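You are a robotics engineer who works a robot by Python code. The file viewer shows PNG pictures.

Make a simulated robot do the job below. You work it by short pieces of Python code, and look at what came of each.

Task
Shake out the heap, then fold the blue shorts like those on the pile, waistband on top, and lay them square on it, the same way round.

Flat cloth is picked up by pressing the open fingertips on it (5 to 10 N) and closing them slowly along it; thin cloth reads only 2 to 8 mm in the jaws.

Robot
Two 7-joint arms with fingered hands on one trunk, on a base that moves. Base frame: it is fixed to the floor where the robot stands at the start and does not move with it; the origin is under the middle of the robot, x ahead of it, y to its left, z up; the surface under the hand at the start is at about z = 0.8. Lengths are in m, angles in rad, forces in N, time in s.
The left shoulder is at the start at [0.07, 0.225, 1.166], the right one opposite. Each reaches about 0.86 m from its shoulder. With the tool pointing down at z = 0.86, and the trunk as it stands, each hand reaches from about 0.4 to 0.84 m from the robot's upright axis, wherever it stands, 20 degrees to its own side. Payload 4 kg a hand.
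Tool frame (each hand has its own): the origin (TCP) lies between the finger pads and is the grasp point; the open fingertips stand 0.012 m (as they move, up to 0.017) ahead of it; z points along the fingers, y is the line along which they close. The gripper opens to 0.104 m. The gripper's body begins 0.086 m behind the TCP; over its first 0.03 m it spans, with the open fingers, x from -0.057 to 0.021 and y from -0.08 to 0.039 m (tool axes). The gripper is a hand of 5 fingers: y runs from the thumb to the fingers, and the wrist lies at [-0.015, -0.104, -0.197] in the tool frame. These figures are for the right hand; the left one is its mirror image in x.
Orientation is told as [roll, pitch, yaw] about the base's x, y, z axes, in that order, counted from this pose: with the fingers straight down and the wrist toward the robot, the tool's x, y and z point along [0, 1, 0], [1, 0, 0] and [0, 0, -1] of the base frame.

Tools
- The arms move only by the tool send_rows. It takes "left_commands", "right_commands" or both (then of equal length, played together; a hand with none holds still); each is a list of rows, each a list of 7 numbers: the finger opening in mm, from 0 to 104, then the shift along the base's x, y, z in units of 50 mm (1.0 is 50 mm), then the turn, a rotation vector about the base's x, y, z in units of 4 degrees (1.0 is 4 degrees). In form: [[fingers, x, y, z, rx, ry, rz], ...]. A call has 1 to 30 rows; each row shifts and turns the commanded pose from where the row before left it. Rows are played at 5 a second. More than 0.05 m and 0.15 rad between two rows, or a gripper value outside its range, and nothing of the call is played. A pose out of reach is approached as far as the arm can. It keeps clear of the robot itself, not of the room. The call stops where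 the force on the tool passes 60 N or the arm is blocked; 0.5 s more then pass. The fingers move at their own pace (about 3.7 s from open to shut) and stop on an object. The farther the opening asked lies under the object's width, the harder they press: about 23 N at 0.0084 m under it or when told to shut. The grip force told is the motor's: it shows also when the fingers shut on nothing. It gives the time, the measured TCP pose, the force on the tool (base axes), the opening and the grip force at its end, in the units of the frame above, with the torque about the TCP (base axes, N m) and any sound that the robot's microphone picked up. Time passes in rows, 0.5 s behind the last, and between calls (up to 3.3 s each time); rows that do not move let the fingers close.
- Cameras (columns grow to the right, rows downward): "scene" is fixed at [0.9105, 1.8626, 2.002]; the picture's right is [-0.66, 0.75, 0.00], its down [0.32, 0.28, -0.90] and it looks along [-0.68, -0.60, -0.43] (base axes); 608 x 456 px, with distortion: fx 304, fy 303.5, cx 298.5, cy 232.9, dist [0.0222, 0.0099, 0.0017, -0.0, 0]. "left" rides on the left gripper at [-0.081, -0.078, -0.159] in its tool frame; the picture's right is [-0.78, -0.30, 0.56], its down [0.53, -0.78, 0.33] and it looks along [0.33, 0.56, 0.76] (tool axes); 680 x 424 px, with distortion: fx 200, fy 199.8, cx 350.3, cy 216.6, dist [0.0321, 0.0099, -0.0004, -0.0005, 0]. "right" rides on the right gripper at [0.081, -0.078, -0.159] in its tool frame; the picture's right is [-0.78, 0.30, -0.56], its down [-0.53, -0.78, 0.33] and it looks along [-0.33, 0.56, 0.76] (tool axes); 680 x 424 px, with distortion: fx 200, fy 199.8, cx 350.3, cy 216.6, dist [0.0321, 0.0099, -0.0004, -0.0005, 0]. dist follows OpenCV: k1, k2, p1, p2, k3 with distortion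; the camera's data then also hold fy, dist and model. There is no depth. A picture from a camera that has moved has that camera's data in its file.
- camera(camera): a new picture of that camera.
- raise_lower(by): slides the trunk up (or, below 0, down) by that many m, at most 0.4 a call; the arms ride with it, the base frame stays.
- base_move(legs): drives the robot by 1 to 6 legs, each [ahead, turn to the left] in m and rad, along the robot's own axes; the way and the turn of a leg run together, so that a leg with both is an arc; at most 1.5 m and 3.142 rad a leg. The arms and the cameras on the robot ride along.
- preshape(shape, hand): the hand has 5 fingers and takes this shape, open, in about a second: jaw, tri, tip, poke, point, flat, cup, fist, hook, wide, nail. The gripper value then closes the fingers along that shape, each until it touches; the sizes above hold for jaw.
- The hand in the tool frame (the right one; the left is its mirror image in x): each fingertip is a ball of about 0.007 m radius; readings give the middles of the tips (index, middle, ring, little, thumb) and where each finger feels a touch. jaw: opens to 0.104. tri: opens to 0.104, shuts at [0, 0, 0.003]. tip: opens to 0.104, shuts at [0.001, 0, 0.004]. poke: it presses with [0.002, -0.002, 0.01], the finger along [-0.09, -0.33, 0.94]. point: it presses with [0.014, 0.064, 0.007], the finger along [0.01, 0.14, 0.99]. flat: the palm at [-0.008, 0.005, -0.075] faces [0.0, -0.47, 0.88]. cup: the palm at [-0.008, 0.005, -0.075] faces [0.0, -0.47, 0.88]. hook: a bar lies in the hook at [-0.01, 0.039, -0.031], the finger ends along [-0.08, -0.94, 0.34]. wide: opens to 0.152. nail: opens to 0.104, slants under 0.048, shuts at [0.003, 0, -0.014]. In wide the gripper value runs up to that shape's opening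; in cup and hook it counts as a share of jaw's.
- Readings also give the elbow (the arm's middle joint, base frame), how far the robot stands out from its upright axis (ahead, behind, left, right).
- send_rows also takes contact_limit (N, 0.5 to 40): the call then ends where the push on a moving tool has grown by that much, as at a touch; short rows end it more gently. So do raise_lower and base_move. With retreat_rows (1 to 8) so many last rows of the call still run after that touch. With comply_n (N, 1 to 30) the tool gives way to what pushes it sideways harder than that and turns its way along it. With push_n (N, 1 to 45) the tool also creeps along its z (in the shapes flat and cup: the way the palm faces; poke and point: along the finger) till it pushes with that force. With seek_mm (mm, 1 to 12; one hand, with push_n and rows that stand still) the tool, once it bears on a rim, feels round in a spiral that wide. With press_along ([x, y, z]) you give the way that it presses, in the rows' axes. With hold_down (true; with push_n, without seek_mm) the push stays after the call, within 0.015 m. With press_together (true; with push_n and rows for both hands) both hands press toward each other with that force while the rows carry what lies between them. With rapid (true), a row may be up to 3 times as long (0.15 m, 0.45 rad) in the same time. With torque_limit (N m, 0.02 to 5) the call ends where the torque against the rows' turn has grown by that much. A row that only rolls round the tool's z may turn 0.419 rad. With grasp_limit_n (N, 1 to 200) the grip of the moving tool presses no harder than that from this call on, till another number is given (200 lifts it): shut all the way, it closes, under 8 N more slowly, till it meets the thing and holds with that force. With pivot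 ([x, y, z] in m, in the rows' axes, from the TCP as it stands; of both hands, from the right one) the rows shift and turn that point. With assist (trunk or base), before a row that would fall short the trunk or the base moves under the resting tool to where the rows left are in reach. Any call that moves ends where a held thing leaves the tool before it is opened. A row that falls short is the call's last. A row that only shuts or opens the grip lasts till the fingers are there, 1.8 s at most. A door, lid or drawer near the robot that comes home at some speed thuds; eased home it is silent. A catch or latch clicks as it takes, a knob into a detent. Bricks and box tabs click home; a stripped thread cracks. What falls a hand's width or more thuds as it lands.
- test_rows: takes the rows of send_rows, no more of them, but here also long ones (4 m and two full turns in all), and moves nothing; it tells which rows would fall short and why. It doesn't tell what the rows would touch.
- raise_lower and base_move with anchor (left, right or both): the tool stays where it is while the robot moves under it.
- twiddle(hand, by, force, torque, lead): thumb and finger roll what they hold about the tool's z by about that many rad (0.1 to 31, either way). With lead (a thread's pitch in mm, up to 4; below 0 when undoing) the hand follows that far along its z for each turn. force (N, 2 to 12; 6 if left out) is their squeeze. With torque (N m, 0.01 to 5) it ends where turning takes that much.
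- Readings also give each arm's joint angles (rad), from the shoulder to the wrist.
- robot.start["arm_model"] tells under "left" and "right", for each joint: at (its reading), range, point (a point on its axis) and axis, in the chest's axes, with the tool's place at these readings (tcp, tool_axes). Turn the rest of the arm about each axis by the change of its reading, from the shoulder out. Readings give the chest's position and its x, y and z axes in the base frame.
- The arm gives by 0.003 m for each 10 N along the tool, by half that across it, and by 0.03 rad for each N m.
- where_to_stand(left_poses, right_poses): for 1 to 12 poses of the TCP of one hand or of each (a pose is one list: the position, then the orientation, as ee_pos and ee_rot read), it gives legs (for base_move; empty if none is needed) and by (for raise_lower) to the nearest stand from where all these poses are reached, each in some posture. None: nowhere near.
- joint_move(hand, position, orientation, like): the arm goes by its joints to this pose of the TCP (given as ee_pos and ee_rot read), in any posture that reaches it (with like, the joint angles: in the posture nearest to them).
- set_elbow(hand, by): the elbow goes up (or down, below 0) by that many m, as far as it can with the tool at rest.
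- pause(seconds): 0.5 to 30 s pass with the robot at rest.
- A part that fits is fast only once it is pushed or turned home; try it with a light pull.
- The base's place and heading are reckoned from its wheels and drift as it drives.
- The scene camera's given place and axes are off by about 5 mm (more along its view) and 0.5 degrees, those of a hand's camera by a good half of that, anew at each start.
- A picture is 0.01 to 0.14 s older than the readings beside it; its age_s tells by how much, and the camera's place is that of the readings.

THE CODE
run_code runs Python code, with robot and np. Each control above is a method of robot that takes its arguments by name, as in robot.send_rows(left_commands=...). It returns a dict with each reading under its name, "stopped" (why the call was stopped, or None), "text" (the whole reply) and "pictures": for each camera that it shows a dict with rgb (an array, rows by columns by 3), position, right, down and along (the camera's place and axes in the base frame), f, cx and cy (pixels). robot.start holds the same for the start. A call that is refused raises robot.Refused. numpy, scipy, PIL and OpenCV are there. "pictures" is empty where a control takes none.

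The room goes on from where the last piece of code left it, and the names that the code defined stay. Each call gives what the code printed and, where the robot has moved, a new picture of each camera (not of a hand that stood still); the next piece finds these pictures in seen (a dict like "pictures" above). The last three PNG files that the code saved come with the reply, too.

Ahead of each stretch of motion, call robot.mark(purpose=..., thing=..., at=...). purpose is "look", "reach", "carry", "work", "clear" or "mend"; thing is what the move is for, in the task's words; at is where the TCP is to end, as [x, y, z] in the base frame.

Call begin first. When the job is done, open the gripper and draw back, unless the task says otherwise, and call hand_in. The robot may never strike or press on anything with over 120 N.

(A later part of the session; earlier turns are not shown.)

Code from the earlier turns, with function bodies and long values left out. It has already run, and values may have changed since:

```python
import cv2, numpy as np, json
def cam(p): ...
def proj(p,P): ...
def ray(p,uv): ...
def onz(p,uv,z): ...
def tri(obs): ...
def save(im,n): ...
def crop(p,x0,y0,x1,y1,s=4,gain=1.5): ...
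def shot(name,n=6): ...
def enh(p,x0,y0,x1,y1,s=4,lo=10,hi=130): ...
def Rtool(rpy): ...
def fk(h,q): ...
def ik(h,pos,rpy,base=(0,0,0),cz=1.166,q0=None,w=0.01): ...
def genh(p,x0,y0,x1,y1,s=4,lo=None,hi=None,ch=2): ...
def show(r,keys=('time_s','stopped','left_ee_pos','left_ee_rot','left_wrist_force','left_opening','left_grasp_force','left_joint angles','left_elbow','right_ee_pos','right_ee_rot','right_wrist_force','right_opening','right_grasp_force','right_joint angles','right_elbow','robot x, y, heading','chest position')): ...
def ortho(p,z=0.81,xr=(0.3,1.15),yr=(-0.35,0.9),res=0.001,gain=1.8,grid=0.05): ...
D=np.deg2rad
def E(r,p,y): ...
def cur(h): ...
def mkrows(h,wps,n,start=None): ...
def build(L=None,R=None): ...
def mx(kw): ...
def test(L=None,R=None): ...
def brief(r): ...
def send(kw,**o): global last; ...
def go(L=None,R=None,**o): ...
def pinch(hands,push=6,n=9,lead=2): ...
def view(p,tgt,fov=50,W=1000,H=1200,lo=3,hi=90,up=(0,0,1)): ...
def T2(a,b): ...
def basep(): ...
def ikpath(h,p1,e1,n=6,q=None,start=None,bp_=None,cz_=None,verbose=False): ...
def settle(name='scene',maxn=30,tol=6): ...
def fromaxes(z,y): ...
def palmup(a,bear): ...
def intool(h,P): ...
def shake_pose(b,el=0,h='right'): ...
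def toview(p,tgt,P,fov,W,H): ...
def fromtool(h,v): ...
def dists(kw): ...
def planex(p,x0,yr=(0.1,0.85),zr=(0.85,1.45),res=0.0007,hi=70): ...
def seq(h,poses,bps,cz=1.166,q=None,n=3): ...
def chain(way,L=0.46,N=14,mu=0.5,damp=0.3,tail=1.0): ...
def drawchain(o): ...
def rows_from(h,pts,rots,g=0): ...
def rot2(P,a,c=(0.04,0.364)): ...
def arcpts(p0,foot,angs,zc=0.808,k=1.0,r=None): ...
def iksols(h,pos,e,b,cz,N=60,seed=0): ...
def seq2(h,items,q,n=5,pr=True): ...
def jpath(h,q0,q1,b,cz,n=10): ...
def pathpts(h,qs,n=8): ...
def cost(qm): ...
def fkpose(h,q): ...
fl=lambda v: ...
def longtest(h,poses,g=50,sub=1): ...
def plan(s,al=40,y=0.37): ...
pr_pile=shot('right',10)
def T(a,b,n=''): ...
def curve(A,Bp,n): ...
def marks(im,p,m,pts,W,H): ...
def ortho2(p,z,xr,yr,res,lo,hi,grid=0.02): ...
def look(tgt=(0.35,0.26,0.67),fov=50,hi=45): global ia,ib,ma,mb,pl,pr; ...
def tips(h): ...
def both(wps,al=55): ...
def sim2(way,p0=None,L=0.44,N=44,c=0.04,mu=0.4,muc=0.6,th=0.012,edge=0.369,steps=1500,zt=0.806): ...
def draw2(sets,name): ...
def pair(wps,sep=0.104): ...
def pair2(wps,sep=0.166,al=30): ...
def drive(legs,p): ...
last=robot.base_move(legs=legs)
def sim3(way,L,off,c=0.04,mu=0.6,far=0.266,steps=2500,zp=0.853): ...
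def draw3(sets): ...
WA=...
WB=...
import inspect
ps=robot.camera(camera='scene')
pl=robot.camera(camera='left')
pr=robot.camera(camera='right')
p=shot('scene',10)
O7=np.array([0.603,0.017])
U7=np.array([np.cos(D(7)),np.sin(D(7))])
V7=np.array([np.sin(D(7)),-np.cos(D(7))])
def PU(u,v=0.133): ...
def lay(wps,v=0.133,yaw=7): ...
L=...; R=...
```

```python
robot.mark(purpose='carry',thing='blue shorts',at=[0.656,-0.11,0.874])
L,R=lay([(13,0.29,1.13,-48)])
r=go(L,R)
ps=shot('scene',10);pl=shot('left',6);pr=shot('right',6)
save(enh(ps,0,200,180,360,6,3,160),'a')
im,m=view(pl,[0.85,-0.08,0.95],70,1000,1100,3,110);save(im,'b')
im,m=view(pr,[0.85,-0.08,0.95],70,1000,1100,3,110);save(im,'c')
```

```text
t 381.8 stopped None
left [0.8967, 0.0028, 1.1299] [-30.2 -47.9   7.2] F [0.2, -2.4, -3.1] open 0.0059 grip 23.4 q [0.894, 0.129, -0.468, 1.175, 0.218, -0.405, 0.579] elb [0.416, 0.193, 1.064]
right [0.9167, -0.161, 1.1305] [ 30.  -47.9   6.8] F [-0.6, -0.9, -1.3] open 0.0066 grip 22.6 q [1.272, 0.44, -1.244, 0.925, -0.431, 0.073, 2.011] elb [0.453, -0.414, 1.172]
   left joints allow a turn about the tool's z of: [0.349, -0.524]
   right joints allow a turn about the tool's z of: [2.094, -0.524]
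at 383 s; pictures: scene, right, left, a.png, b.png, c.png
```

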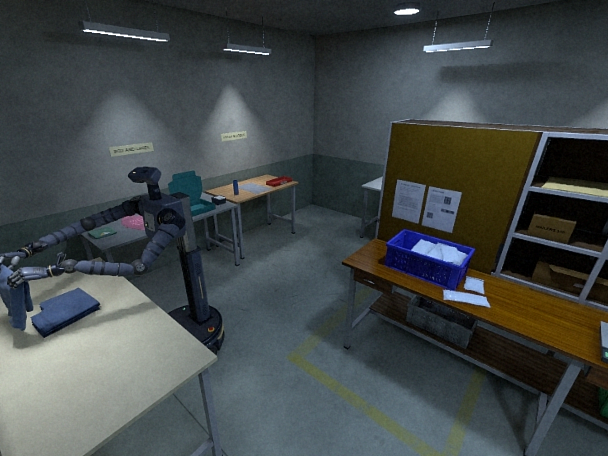

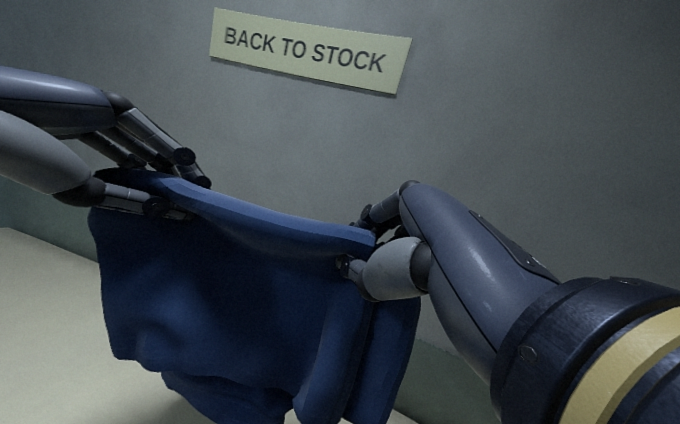

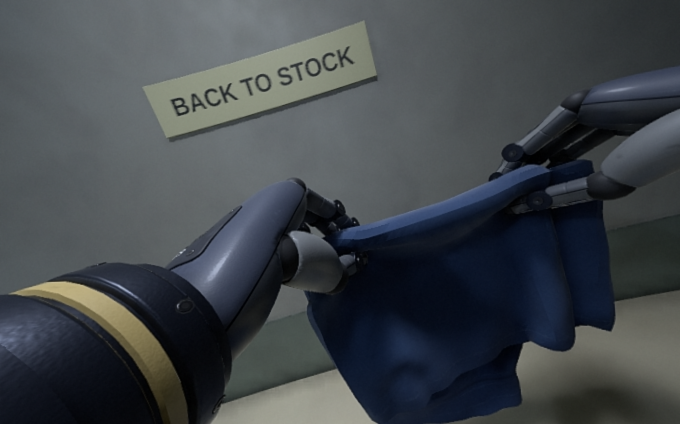

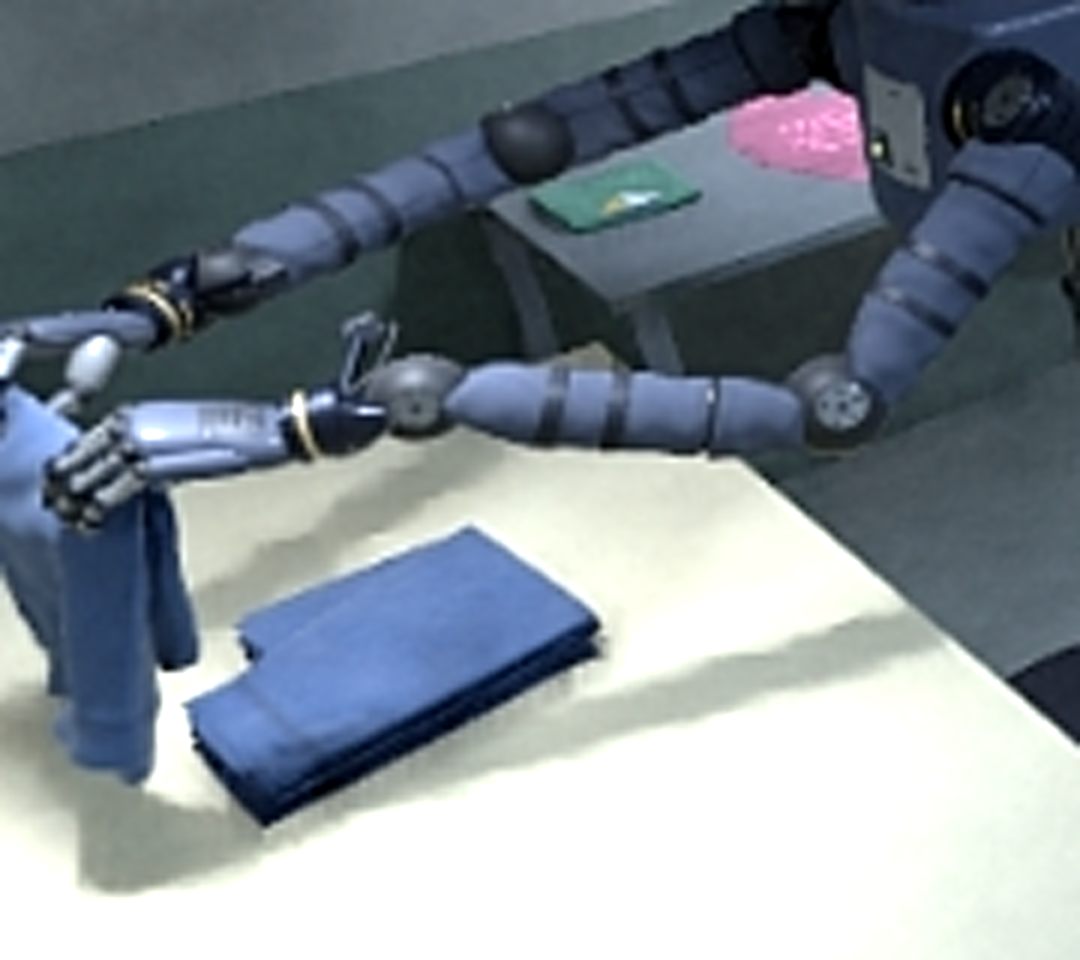

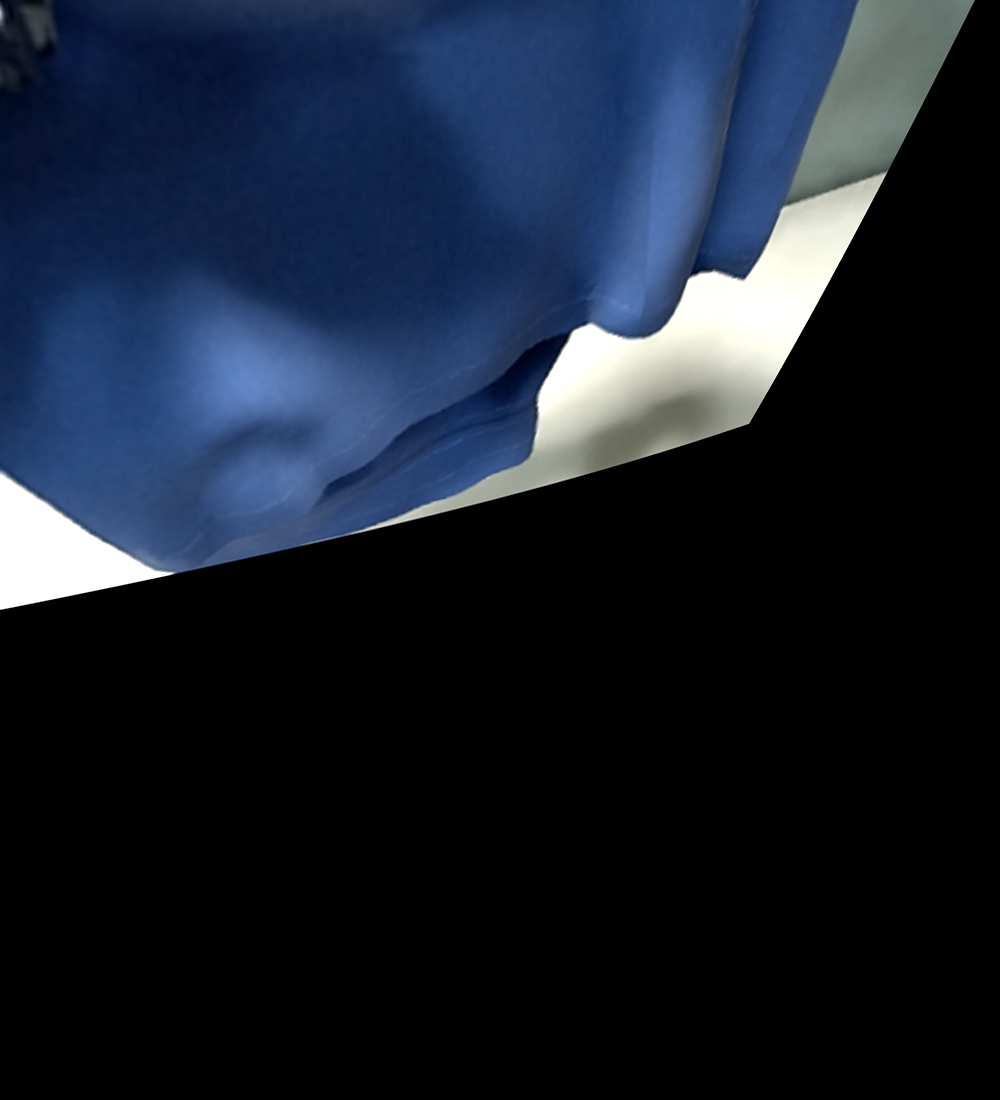

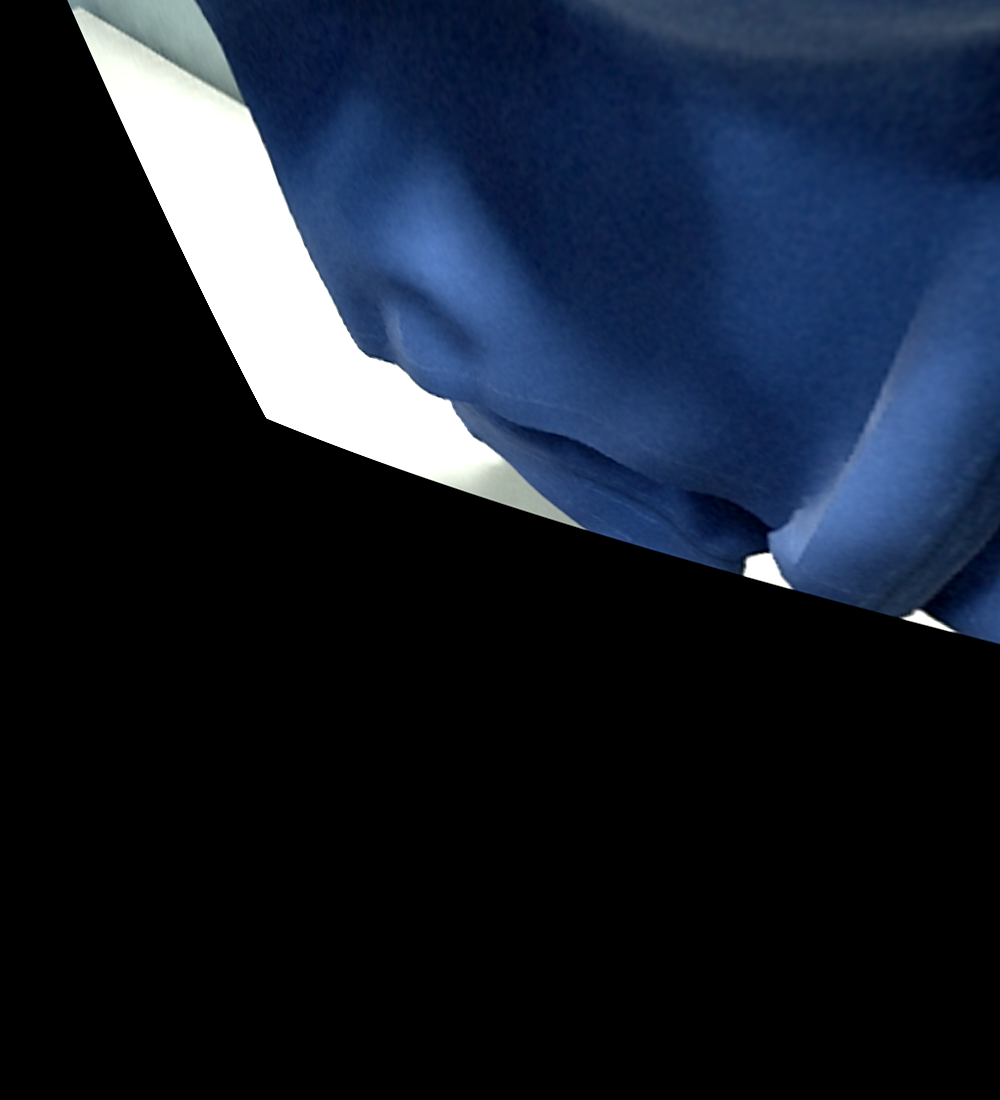

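```python
robot.mark(purpose='carry',thing='blue shorts',at=[0.656,-0.11,0.874])
L,R=lay([(4,0.287,1.085,-51),(8,0.255,1.04,-52),(12,0.212,0.995,-52),(16,0.168,0.953,-52)])
r=go(L,R)
ps=shot('scene',10);pl=shot('left',6);pr=shot('right',6)
save(enh(ps,0,230,130,360,8,3,160),'a')
im,m=view(pl,[0.80,-0.08,0.88],70,1100,900,3,110);save(im,'b')
im,m=view(pr,[0.80,-0.08,0.88],70,1100,900,3,110);save(im,'c')
```

```text
t 387.2 stopped None
left [0.7756, -0.0124, 0.9529] [-29.7 -52.1   6.6] F [2.0, -3.0, 0.7] open 0.0059 grip 23.0 q [0.328, 0.047, -0.332, 1.405, -0.016, -0.084, 0.473] elb [0.274, 0.166, 0.95]
right [0.7957, -0.1786, 0.9532] [ 30.2 -52.1   6.9] F [0.4, -1.8, -1.2] open 0.0066 grip 23.2 q [0.518, 0.407, -0.567, 1.248, -0.527, 0.19, 1.431] elb [0.325, -0.413, 0.998]
   left joints allow a turn about the tool's z of: [5.236, -0.175]
   right joints allow a turn about the tool's z of: [3.84, -4.712]
at 387 s; pictures: scene, right, left, a.png, b.png, c.png
```

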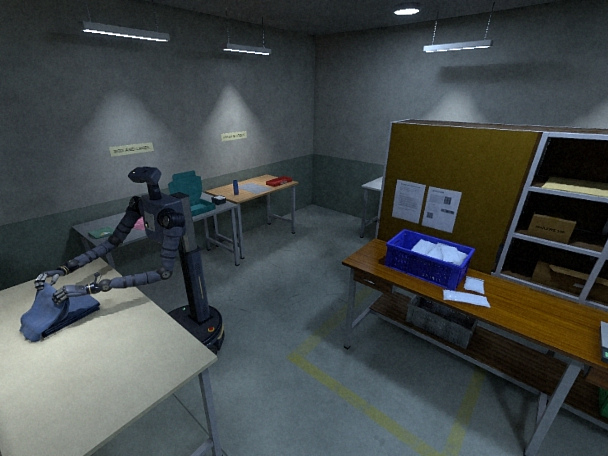

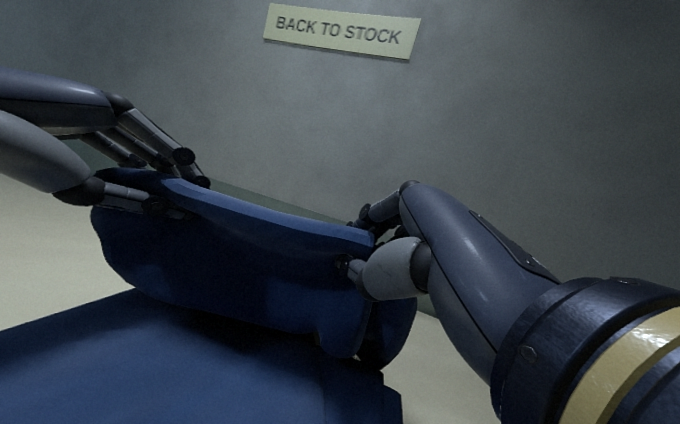

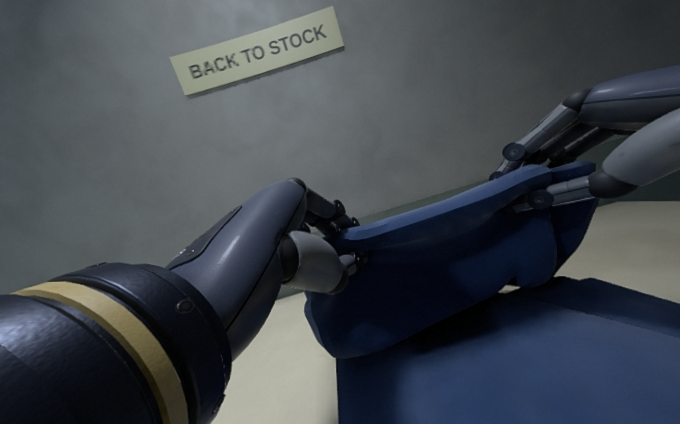

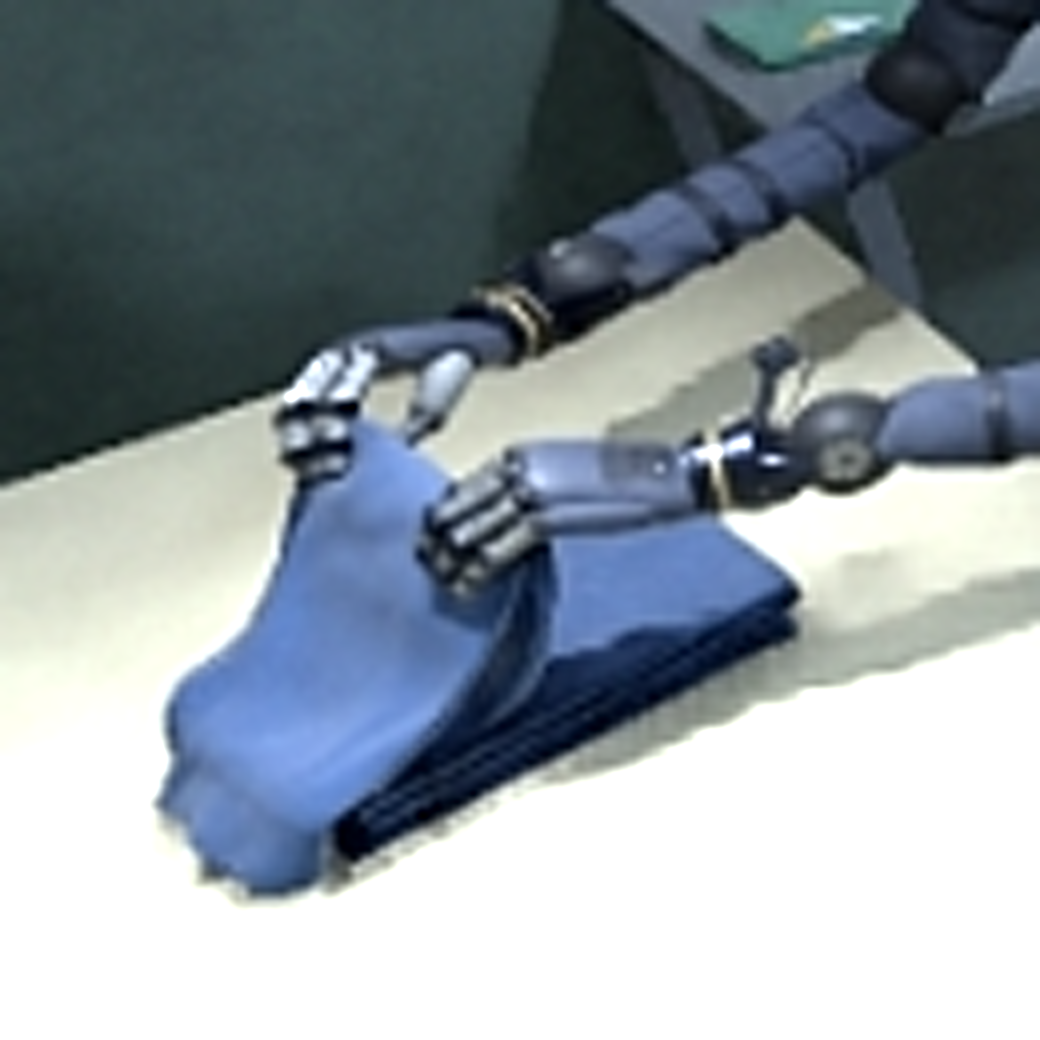

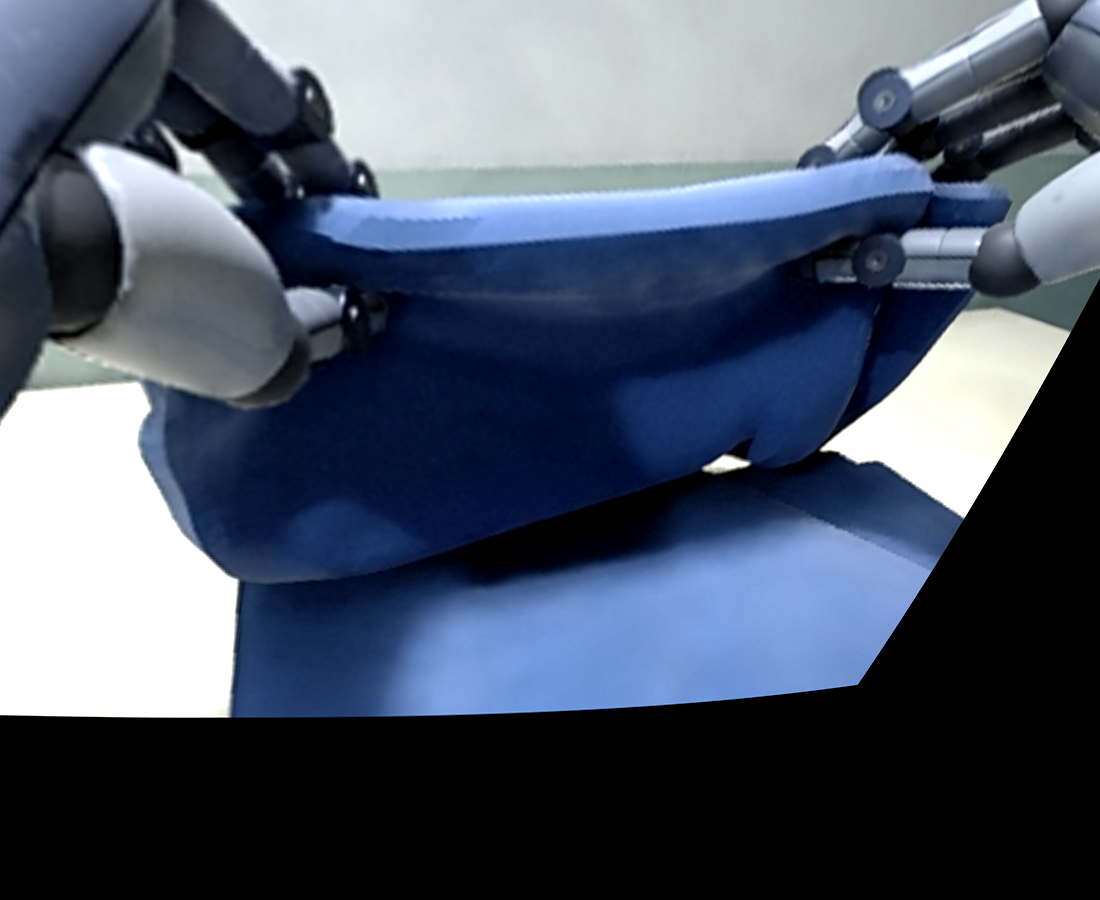

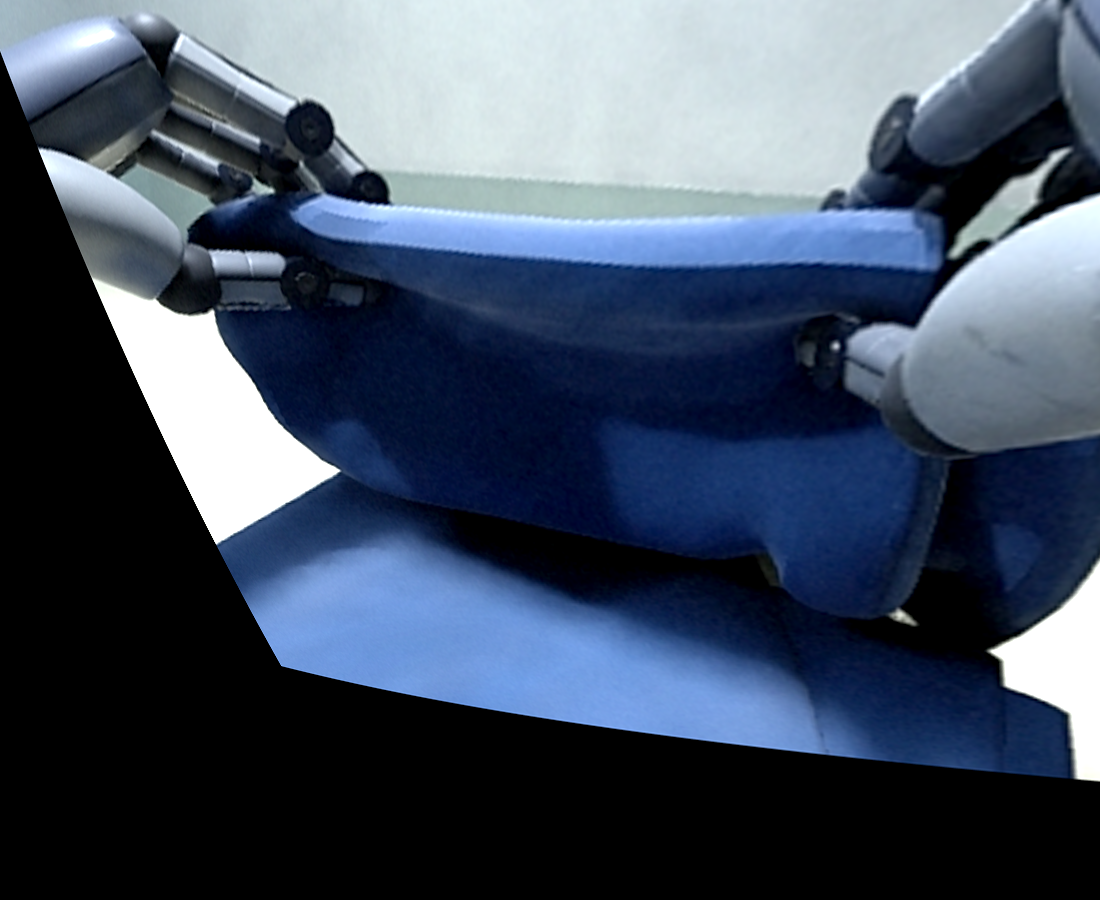

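```python
robot.mark(purpose='carry',thing='blue shorts',at=[0.66,-0.11,0.877])
L,R=lay([(4,0.125,0.916,-52),(8,0.085,0.890,-52),(13,0.044,0.878,-52)])
r=go(L,R)
ps=shot('scene',10);pl=shot('left',6);pr=shot('right',6)
save(enh(ps,0,240,130,360,8,3,160),'a')
im,m=view(pl,[0.68,-0.10,0.86],80,1200,900,3,110);save(im,'b')
im,m=view(pr,[0.68,-0.10,0.86],80,1200,900,3,110);save(im,'c')
```

```text
t 390.5 stopped None
left [0.6528, -0.0265, 0.8783] [-30.1 -52.    7.1] F [4.3, -2.5, -1.1] open 0.0059 grip 22.6 q [-0.056, -0.005, -0.297, 1.597, -0.099, 0.075, 0.391] elb [0.15, 0.148, 0.925]
right [0.6736, -0.1914, 0.878] [ 30.2 -52.2   6.9] F [0.0, 0.1, -1.1] open 0.0066 grip 23.2 q [0.077, 0.374, -0.33, 1.501, -0.602, 0.288, 1.288] elb [0.201, -0.408, 0.948]
   left joints allow a turn about the tool's z of: [5.236, -0.175]
   right joints allow a turn about the tool's z of: [1.92, -4.363]
at 390 s; pictures: scene, right, left, a.png, b.png, c.png
```

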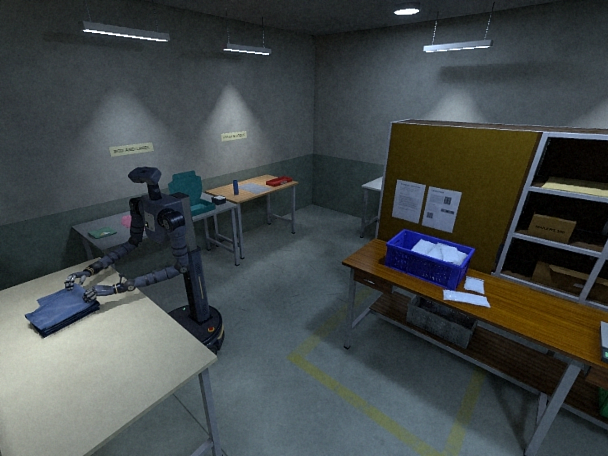

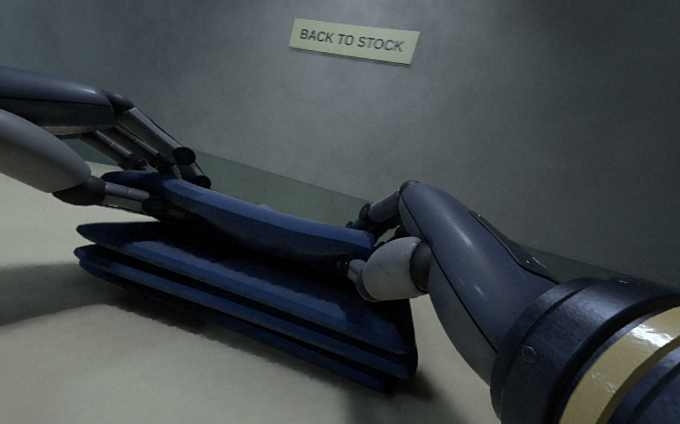

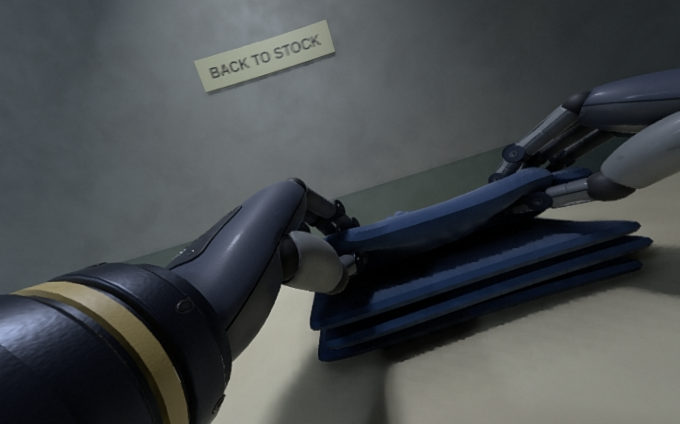

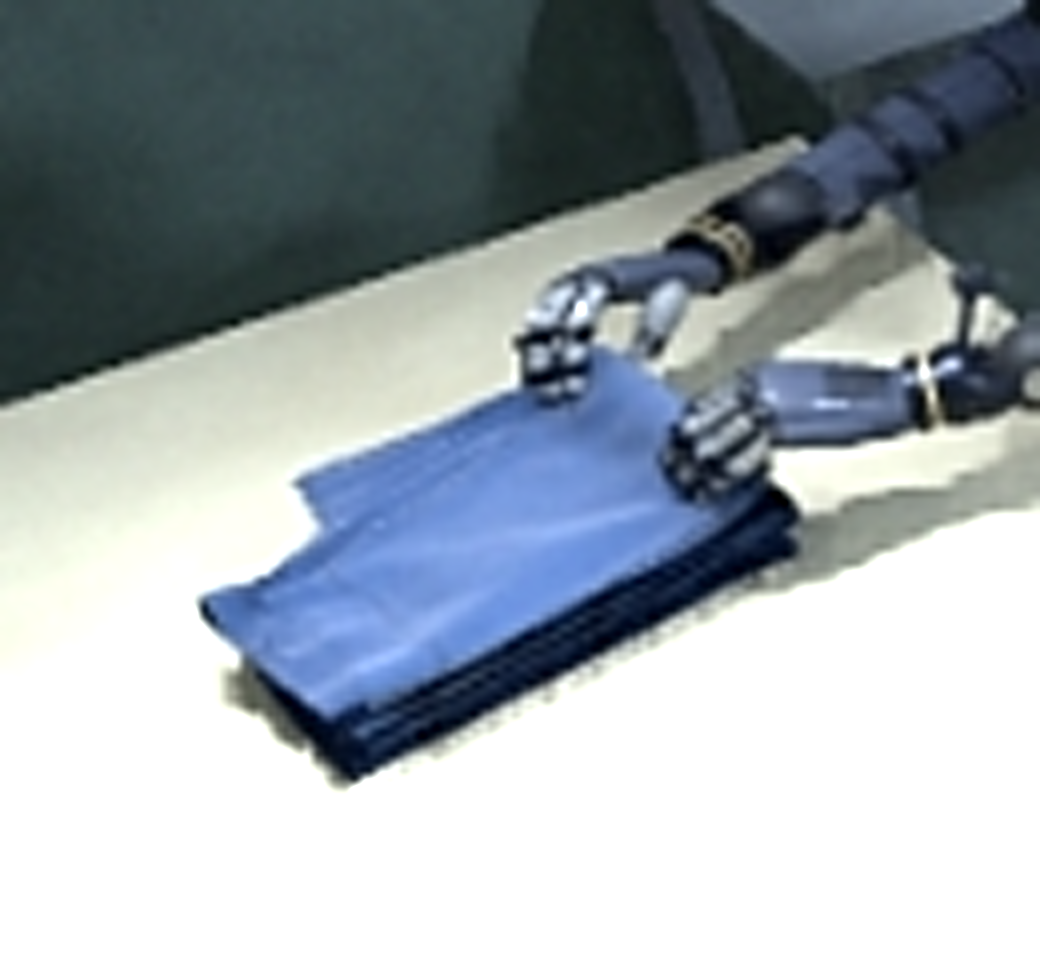

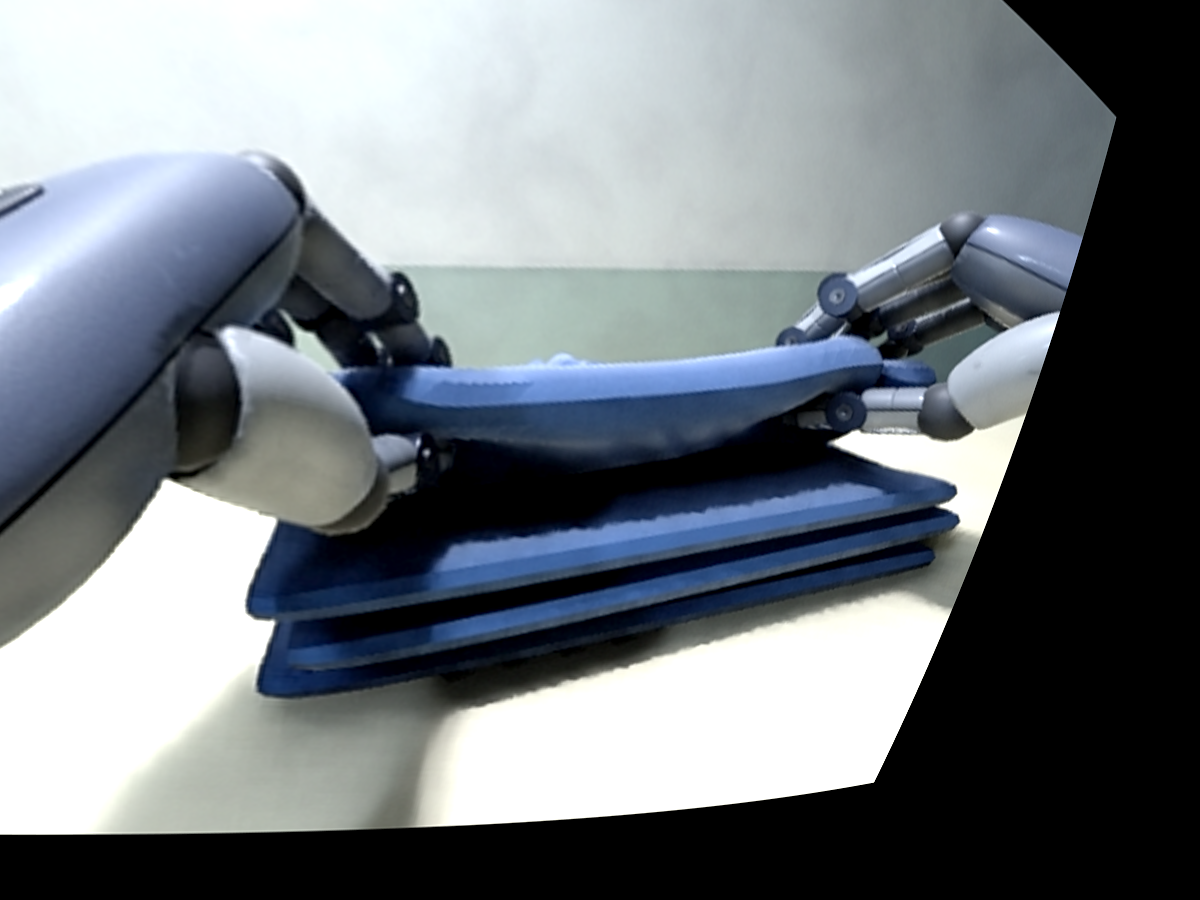

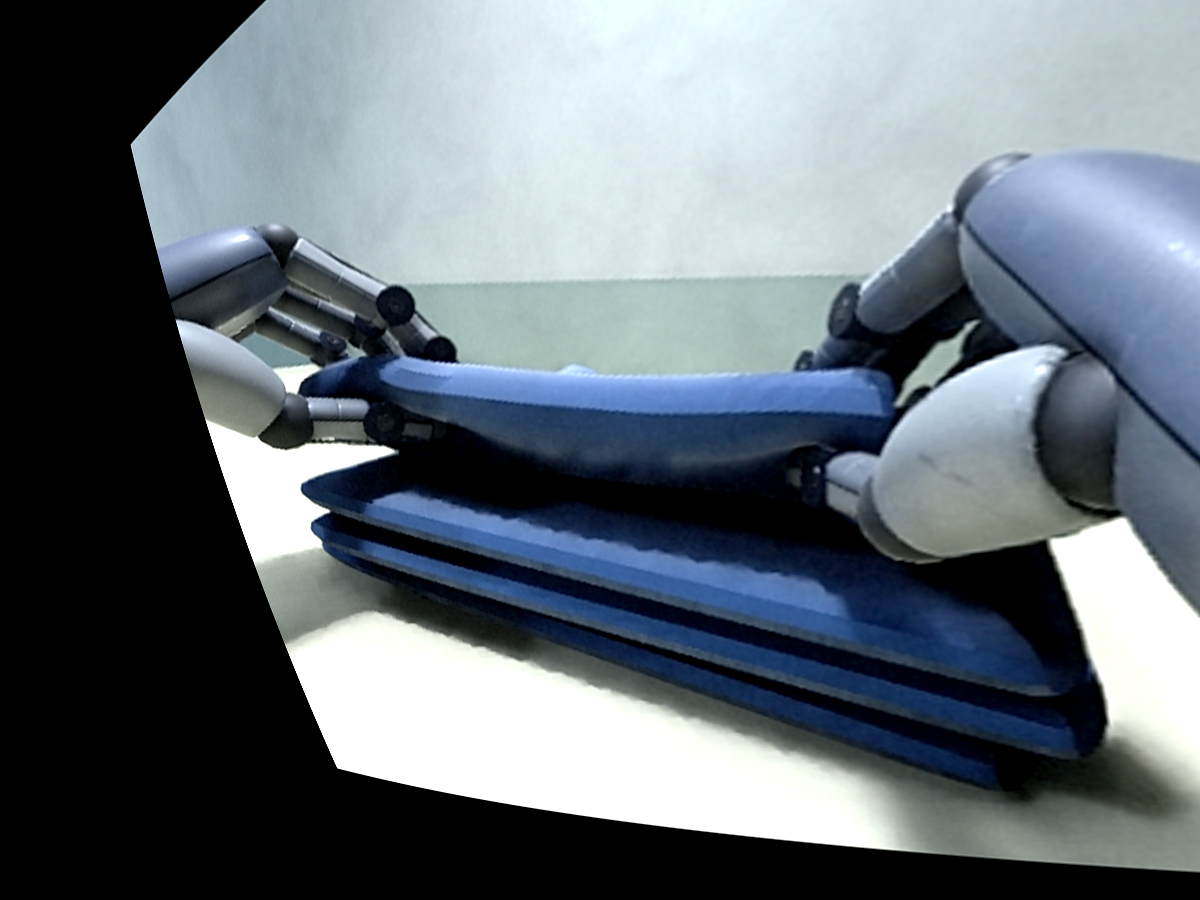

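```python
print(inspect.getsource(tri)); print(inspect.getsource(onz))
iml,ml=view(pl,[0.68,-0.10,0.86],80,1200,900,3,110);imr,mr=view(pr,[0.68,-0.10,0.86],80,1200,900,3,110)
def uv(p): 
    p=np.asarray(p).ravel();d=p[:2]-O7;return np.round([d@U7,d@V7,p[2]],4)
for name,a,b in [('pile NL',(250,606),(302,488)),('pile NR',(955,489),(1062,690)),('pile2 NR',(958,519),(1085,752)),('bundle fold L',(335,375),(300,388)),('bundle fold R inner',(880,360),(890,395))]:
    t=tri(pl,ml(a)[0],pr,mr(b)[0]);print(name,t, uv(t[0]) if isinstance(t,tuple) else uv(t))
ps=shot('scene',16)
save(ortho2(ps,0.862,(0.5,0.98),(-0.35,0.15),0.0005,3,140),'a')
save(enh(ps,15,275,110,345,12,3,150),'b')
```

```text
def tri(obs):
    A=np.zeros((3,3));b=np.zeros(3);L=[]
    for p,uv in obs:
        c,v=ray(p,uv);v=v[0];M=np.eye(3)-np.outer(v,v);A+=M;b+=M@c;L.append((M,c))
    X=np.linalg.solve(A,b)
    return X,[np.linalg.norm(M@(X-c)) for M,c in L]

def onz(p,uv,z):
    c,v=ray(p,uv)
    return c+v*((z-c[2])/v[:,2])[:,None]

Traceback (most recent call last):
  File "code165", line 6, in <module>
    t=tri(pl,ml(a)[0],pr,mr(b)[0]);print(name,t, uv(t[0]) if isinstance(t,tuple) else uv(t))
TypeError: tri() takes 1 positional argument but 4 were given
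at 390 s; pictures: none, as the robot has not moved
```

```python
for name,a,b in [('pile NL',(250,606),(302,488)),('pile NR',(955,489),(1062,690)),('pile2 NR',(958,519),(1085,752)),('bundle fold L',(335,375),(300,388)),('bundle fold R inner',(880,360),(890,395))]:
    X,e=tri([(pl,ml(a)),(pr,mr(b))]);print(name,np.round(X,4),np.round(e,4),uv(X))
ps=shot('scene',16)
save(ortho2(ps,0.862,(0.5,0.98),(-0.35,0.15),0.0005,3,140),'a')
save(enh(ps,15,275,110,345,12,3,150),'b')
```

```text
pile NL [0.609  0.0162 0.8434] [0.0024 0.0024] [0.0058 0.0015 0.8434]
pile NR [ 0.6414 -0.2592  0.8364] [0.0035 0.0035] [0.0045 0.2788 0.8364]
pile2 NR [ 0.643  -0.2666  0.8202] [0.0032 0.0032] [0.0051 0.2864 0.8202]
bundle fold L [ 0.5979 -0.0152  0.8998] [0.0081 0.0081] [-0.009   0.0313  0.8998]
bundle fold R inner [ 0.6497 -0.2125  0.8994] [0.0006 0.0006] [0.0184 0.2335 0.8994]
at 390 s; pictures: a.png, b.png
```

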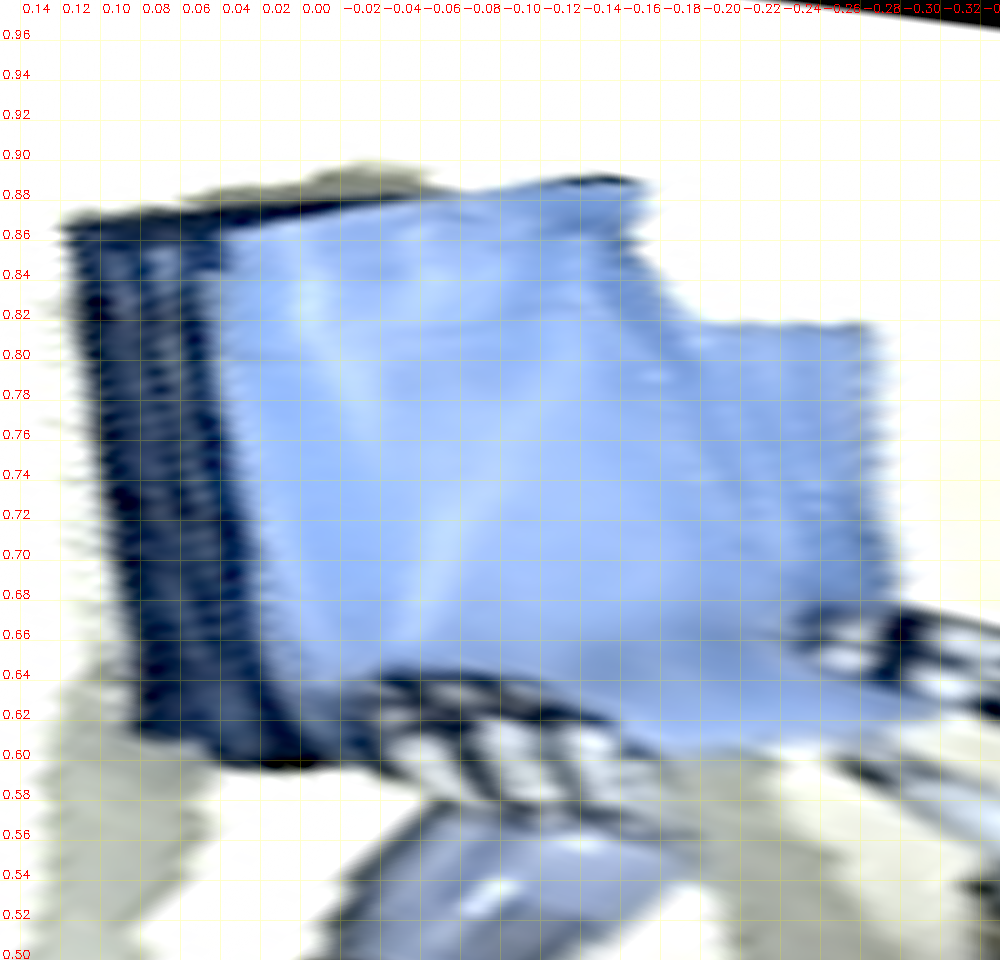

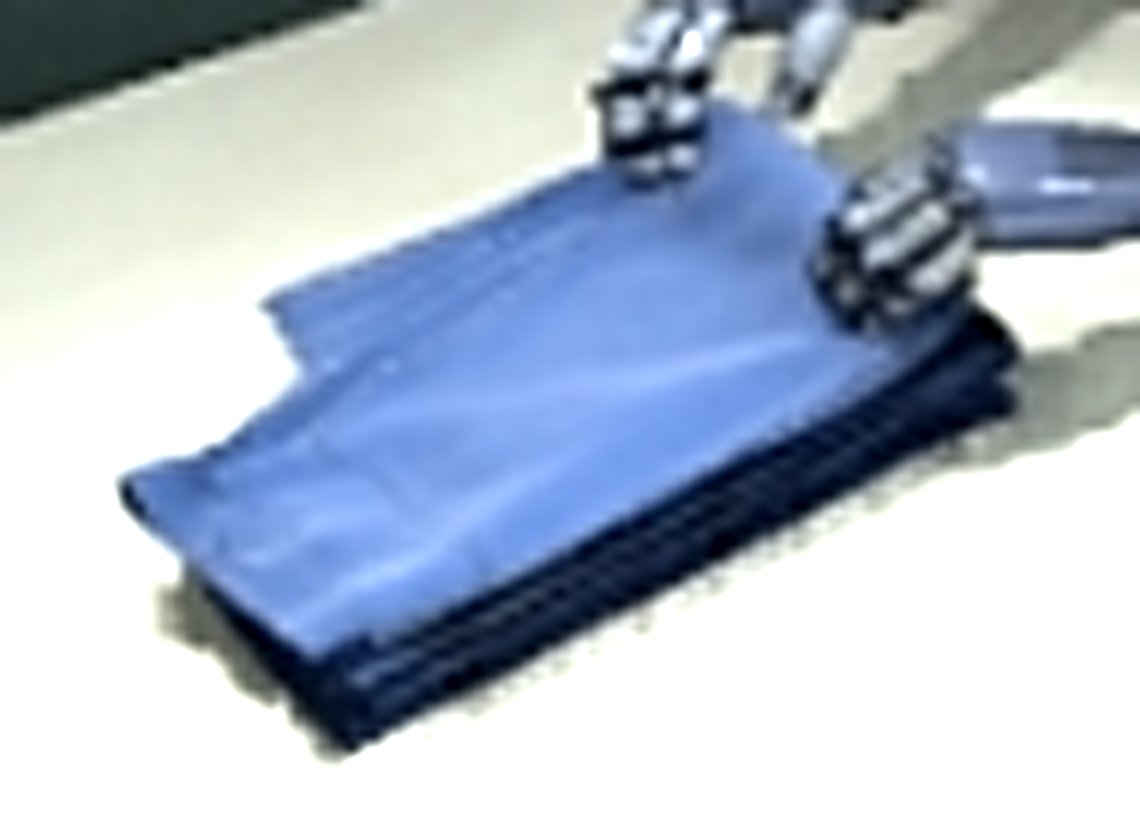

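```python
pile_px={'FL':(44.2,331.7),'FRw':(31.3,317.5),'notch':(42.5,310),'RF':(39.7,305),'NR':(78.3,287.8),'NL':(99.7,303.3)}
bun_px={'FL':(41.7,329.6),'FRw':(25.2,315),'notch':(40.4,306.3),'RF':(36.8,300.2)}
for k,v in pile_px.items(): print('pile',k,uv(onz(ps,np.array([v])-0.5,0.844)))
for z in (0.855,0.865,0.875):
    for k,v in bun_px.items(): print('bundle',z,k,uv(onz(ps,np.array([v])-0.5,z)))
# bump seen over fold edge
X,e=tri([(pl,ml((562,355))),(pr,mr((575,366)))]);print('bump',X,e,uv(X))
save(ortho2(p,0.844,(0.5,0.98),(-0.35,0.15),0.0005,3,140),'a')
iml2,ml2=view(pl,[0.66,-0.11,0.875],45,1500,800,1,70);save(iml2,'b')
imr2,mr2=view(pr,[0.66,-0.11,0.875],45,1500,800,1,70);save(imr2,'c')
```

```text
pile FL [0.2531 0.0101 0.844 ]
pile FRw [0.2472 0.1989 0.844 ]
pile notch [0.1893 0.2241 0.844 ]
pile RF [0.1802 0.291  0.844 ]
pile NR [-0.0193  0.296   0.844 ]
pile NL [-0.017   0.0188  0.844 ]
bundle 0.855 FL [0.2566 0.0218 0.855 ]
bundle 0.855 FRw [0.2599 0.2325 0.855 ]
bundle 0.855 notch [0.186  0.2538 0.855 ]
bundle 0.855 RF [0.1751 0.3387 0.855 ]
bundle 0.865 FL [0.259 0.006 0.865]
bundle 0.865 FRw [0.2623 0.2148 0.865 ]
bundle 0.865 notch [0.189  0.2359 0.865 ]
bundle 0.865 RF [0.1782 0.3201 0.865 ]
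bundle 0.875 FL [ 0.2614 -0.0099  0.875 ]
bundle 0.875 FRw [0.2646 0.1972 0.875 ]
bundle 0.875 notch [0.192  0.2181 0.875 ]
bundle 0.875 RF [0.1813 0.3015 0.875 ]
bump [ 0.6832 -0.0848  0.8985] [np.float64(0.0025921737373340264), np.float64(0.0025921737373342684)] [0.0672 0.1108 0.8985]
at 390 s; pictures: a.png, b.png, c.png
```

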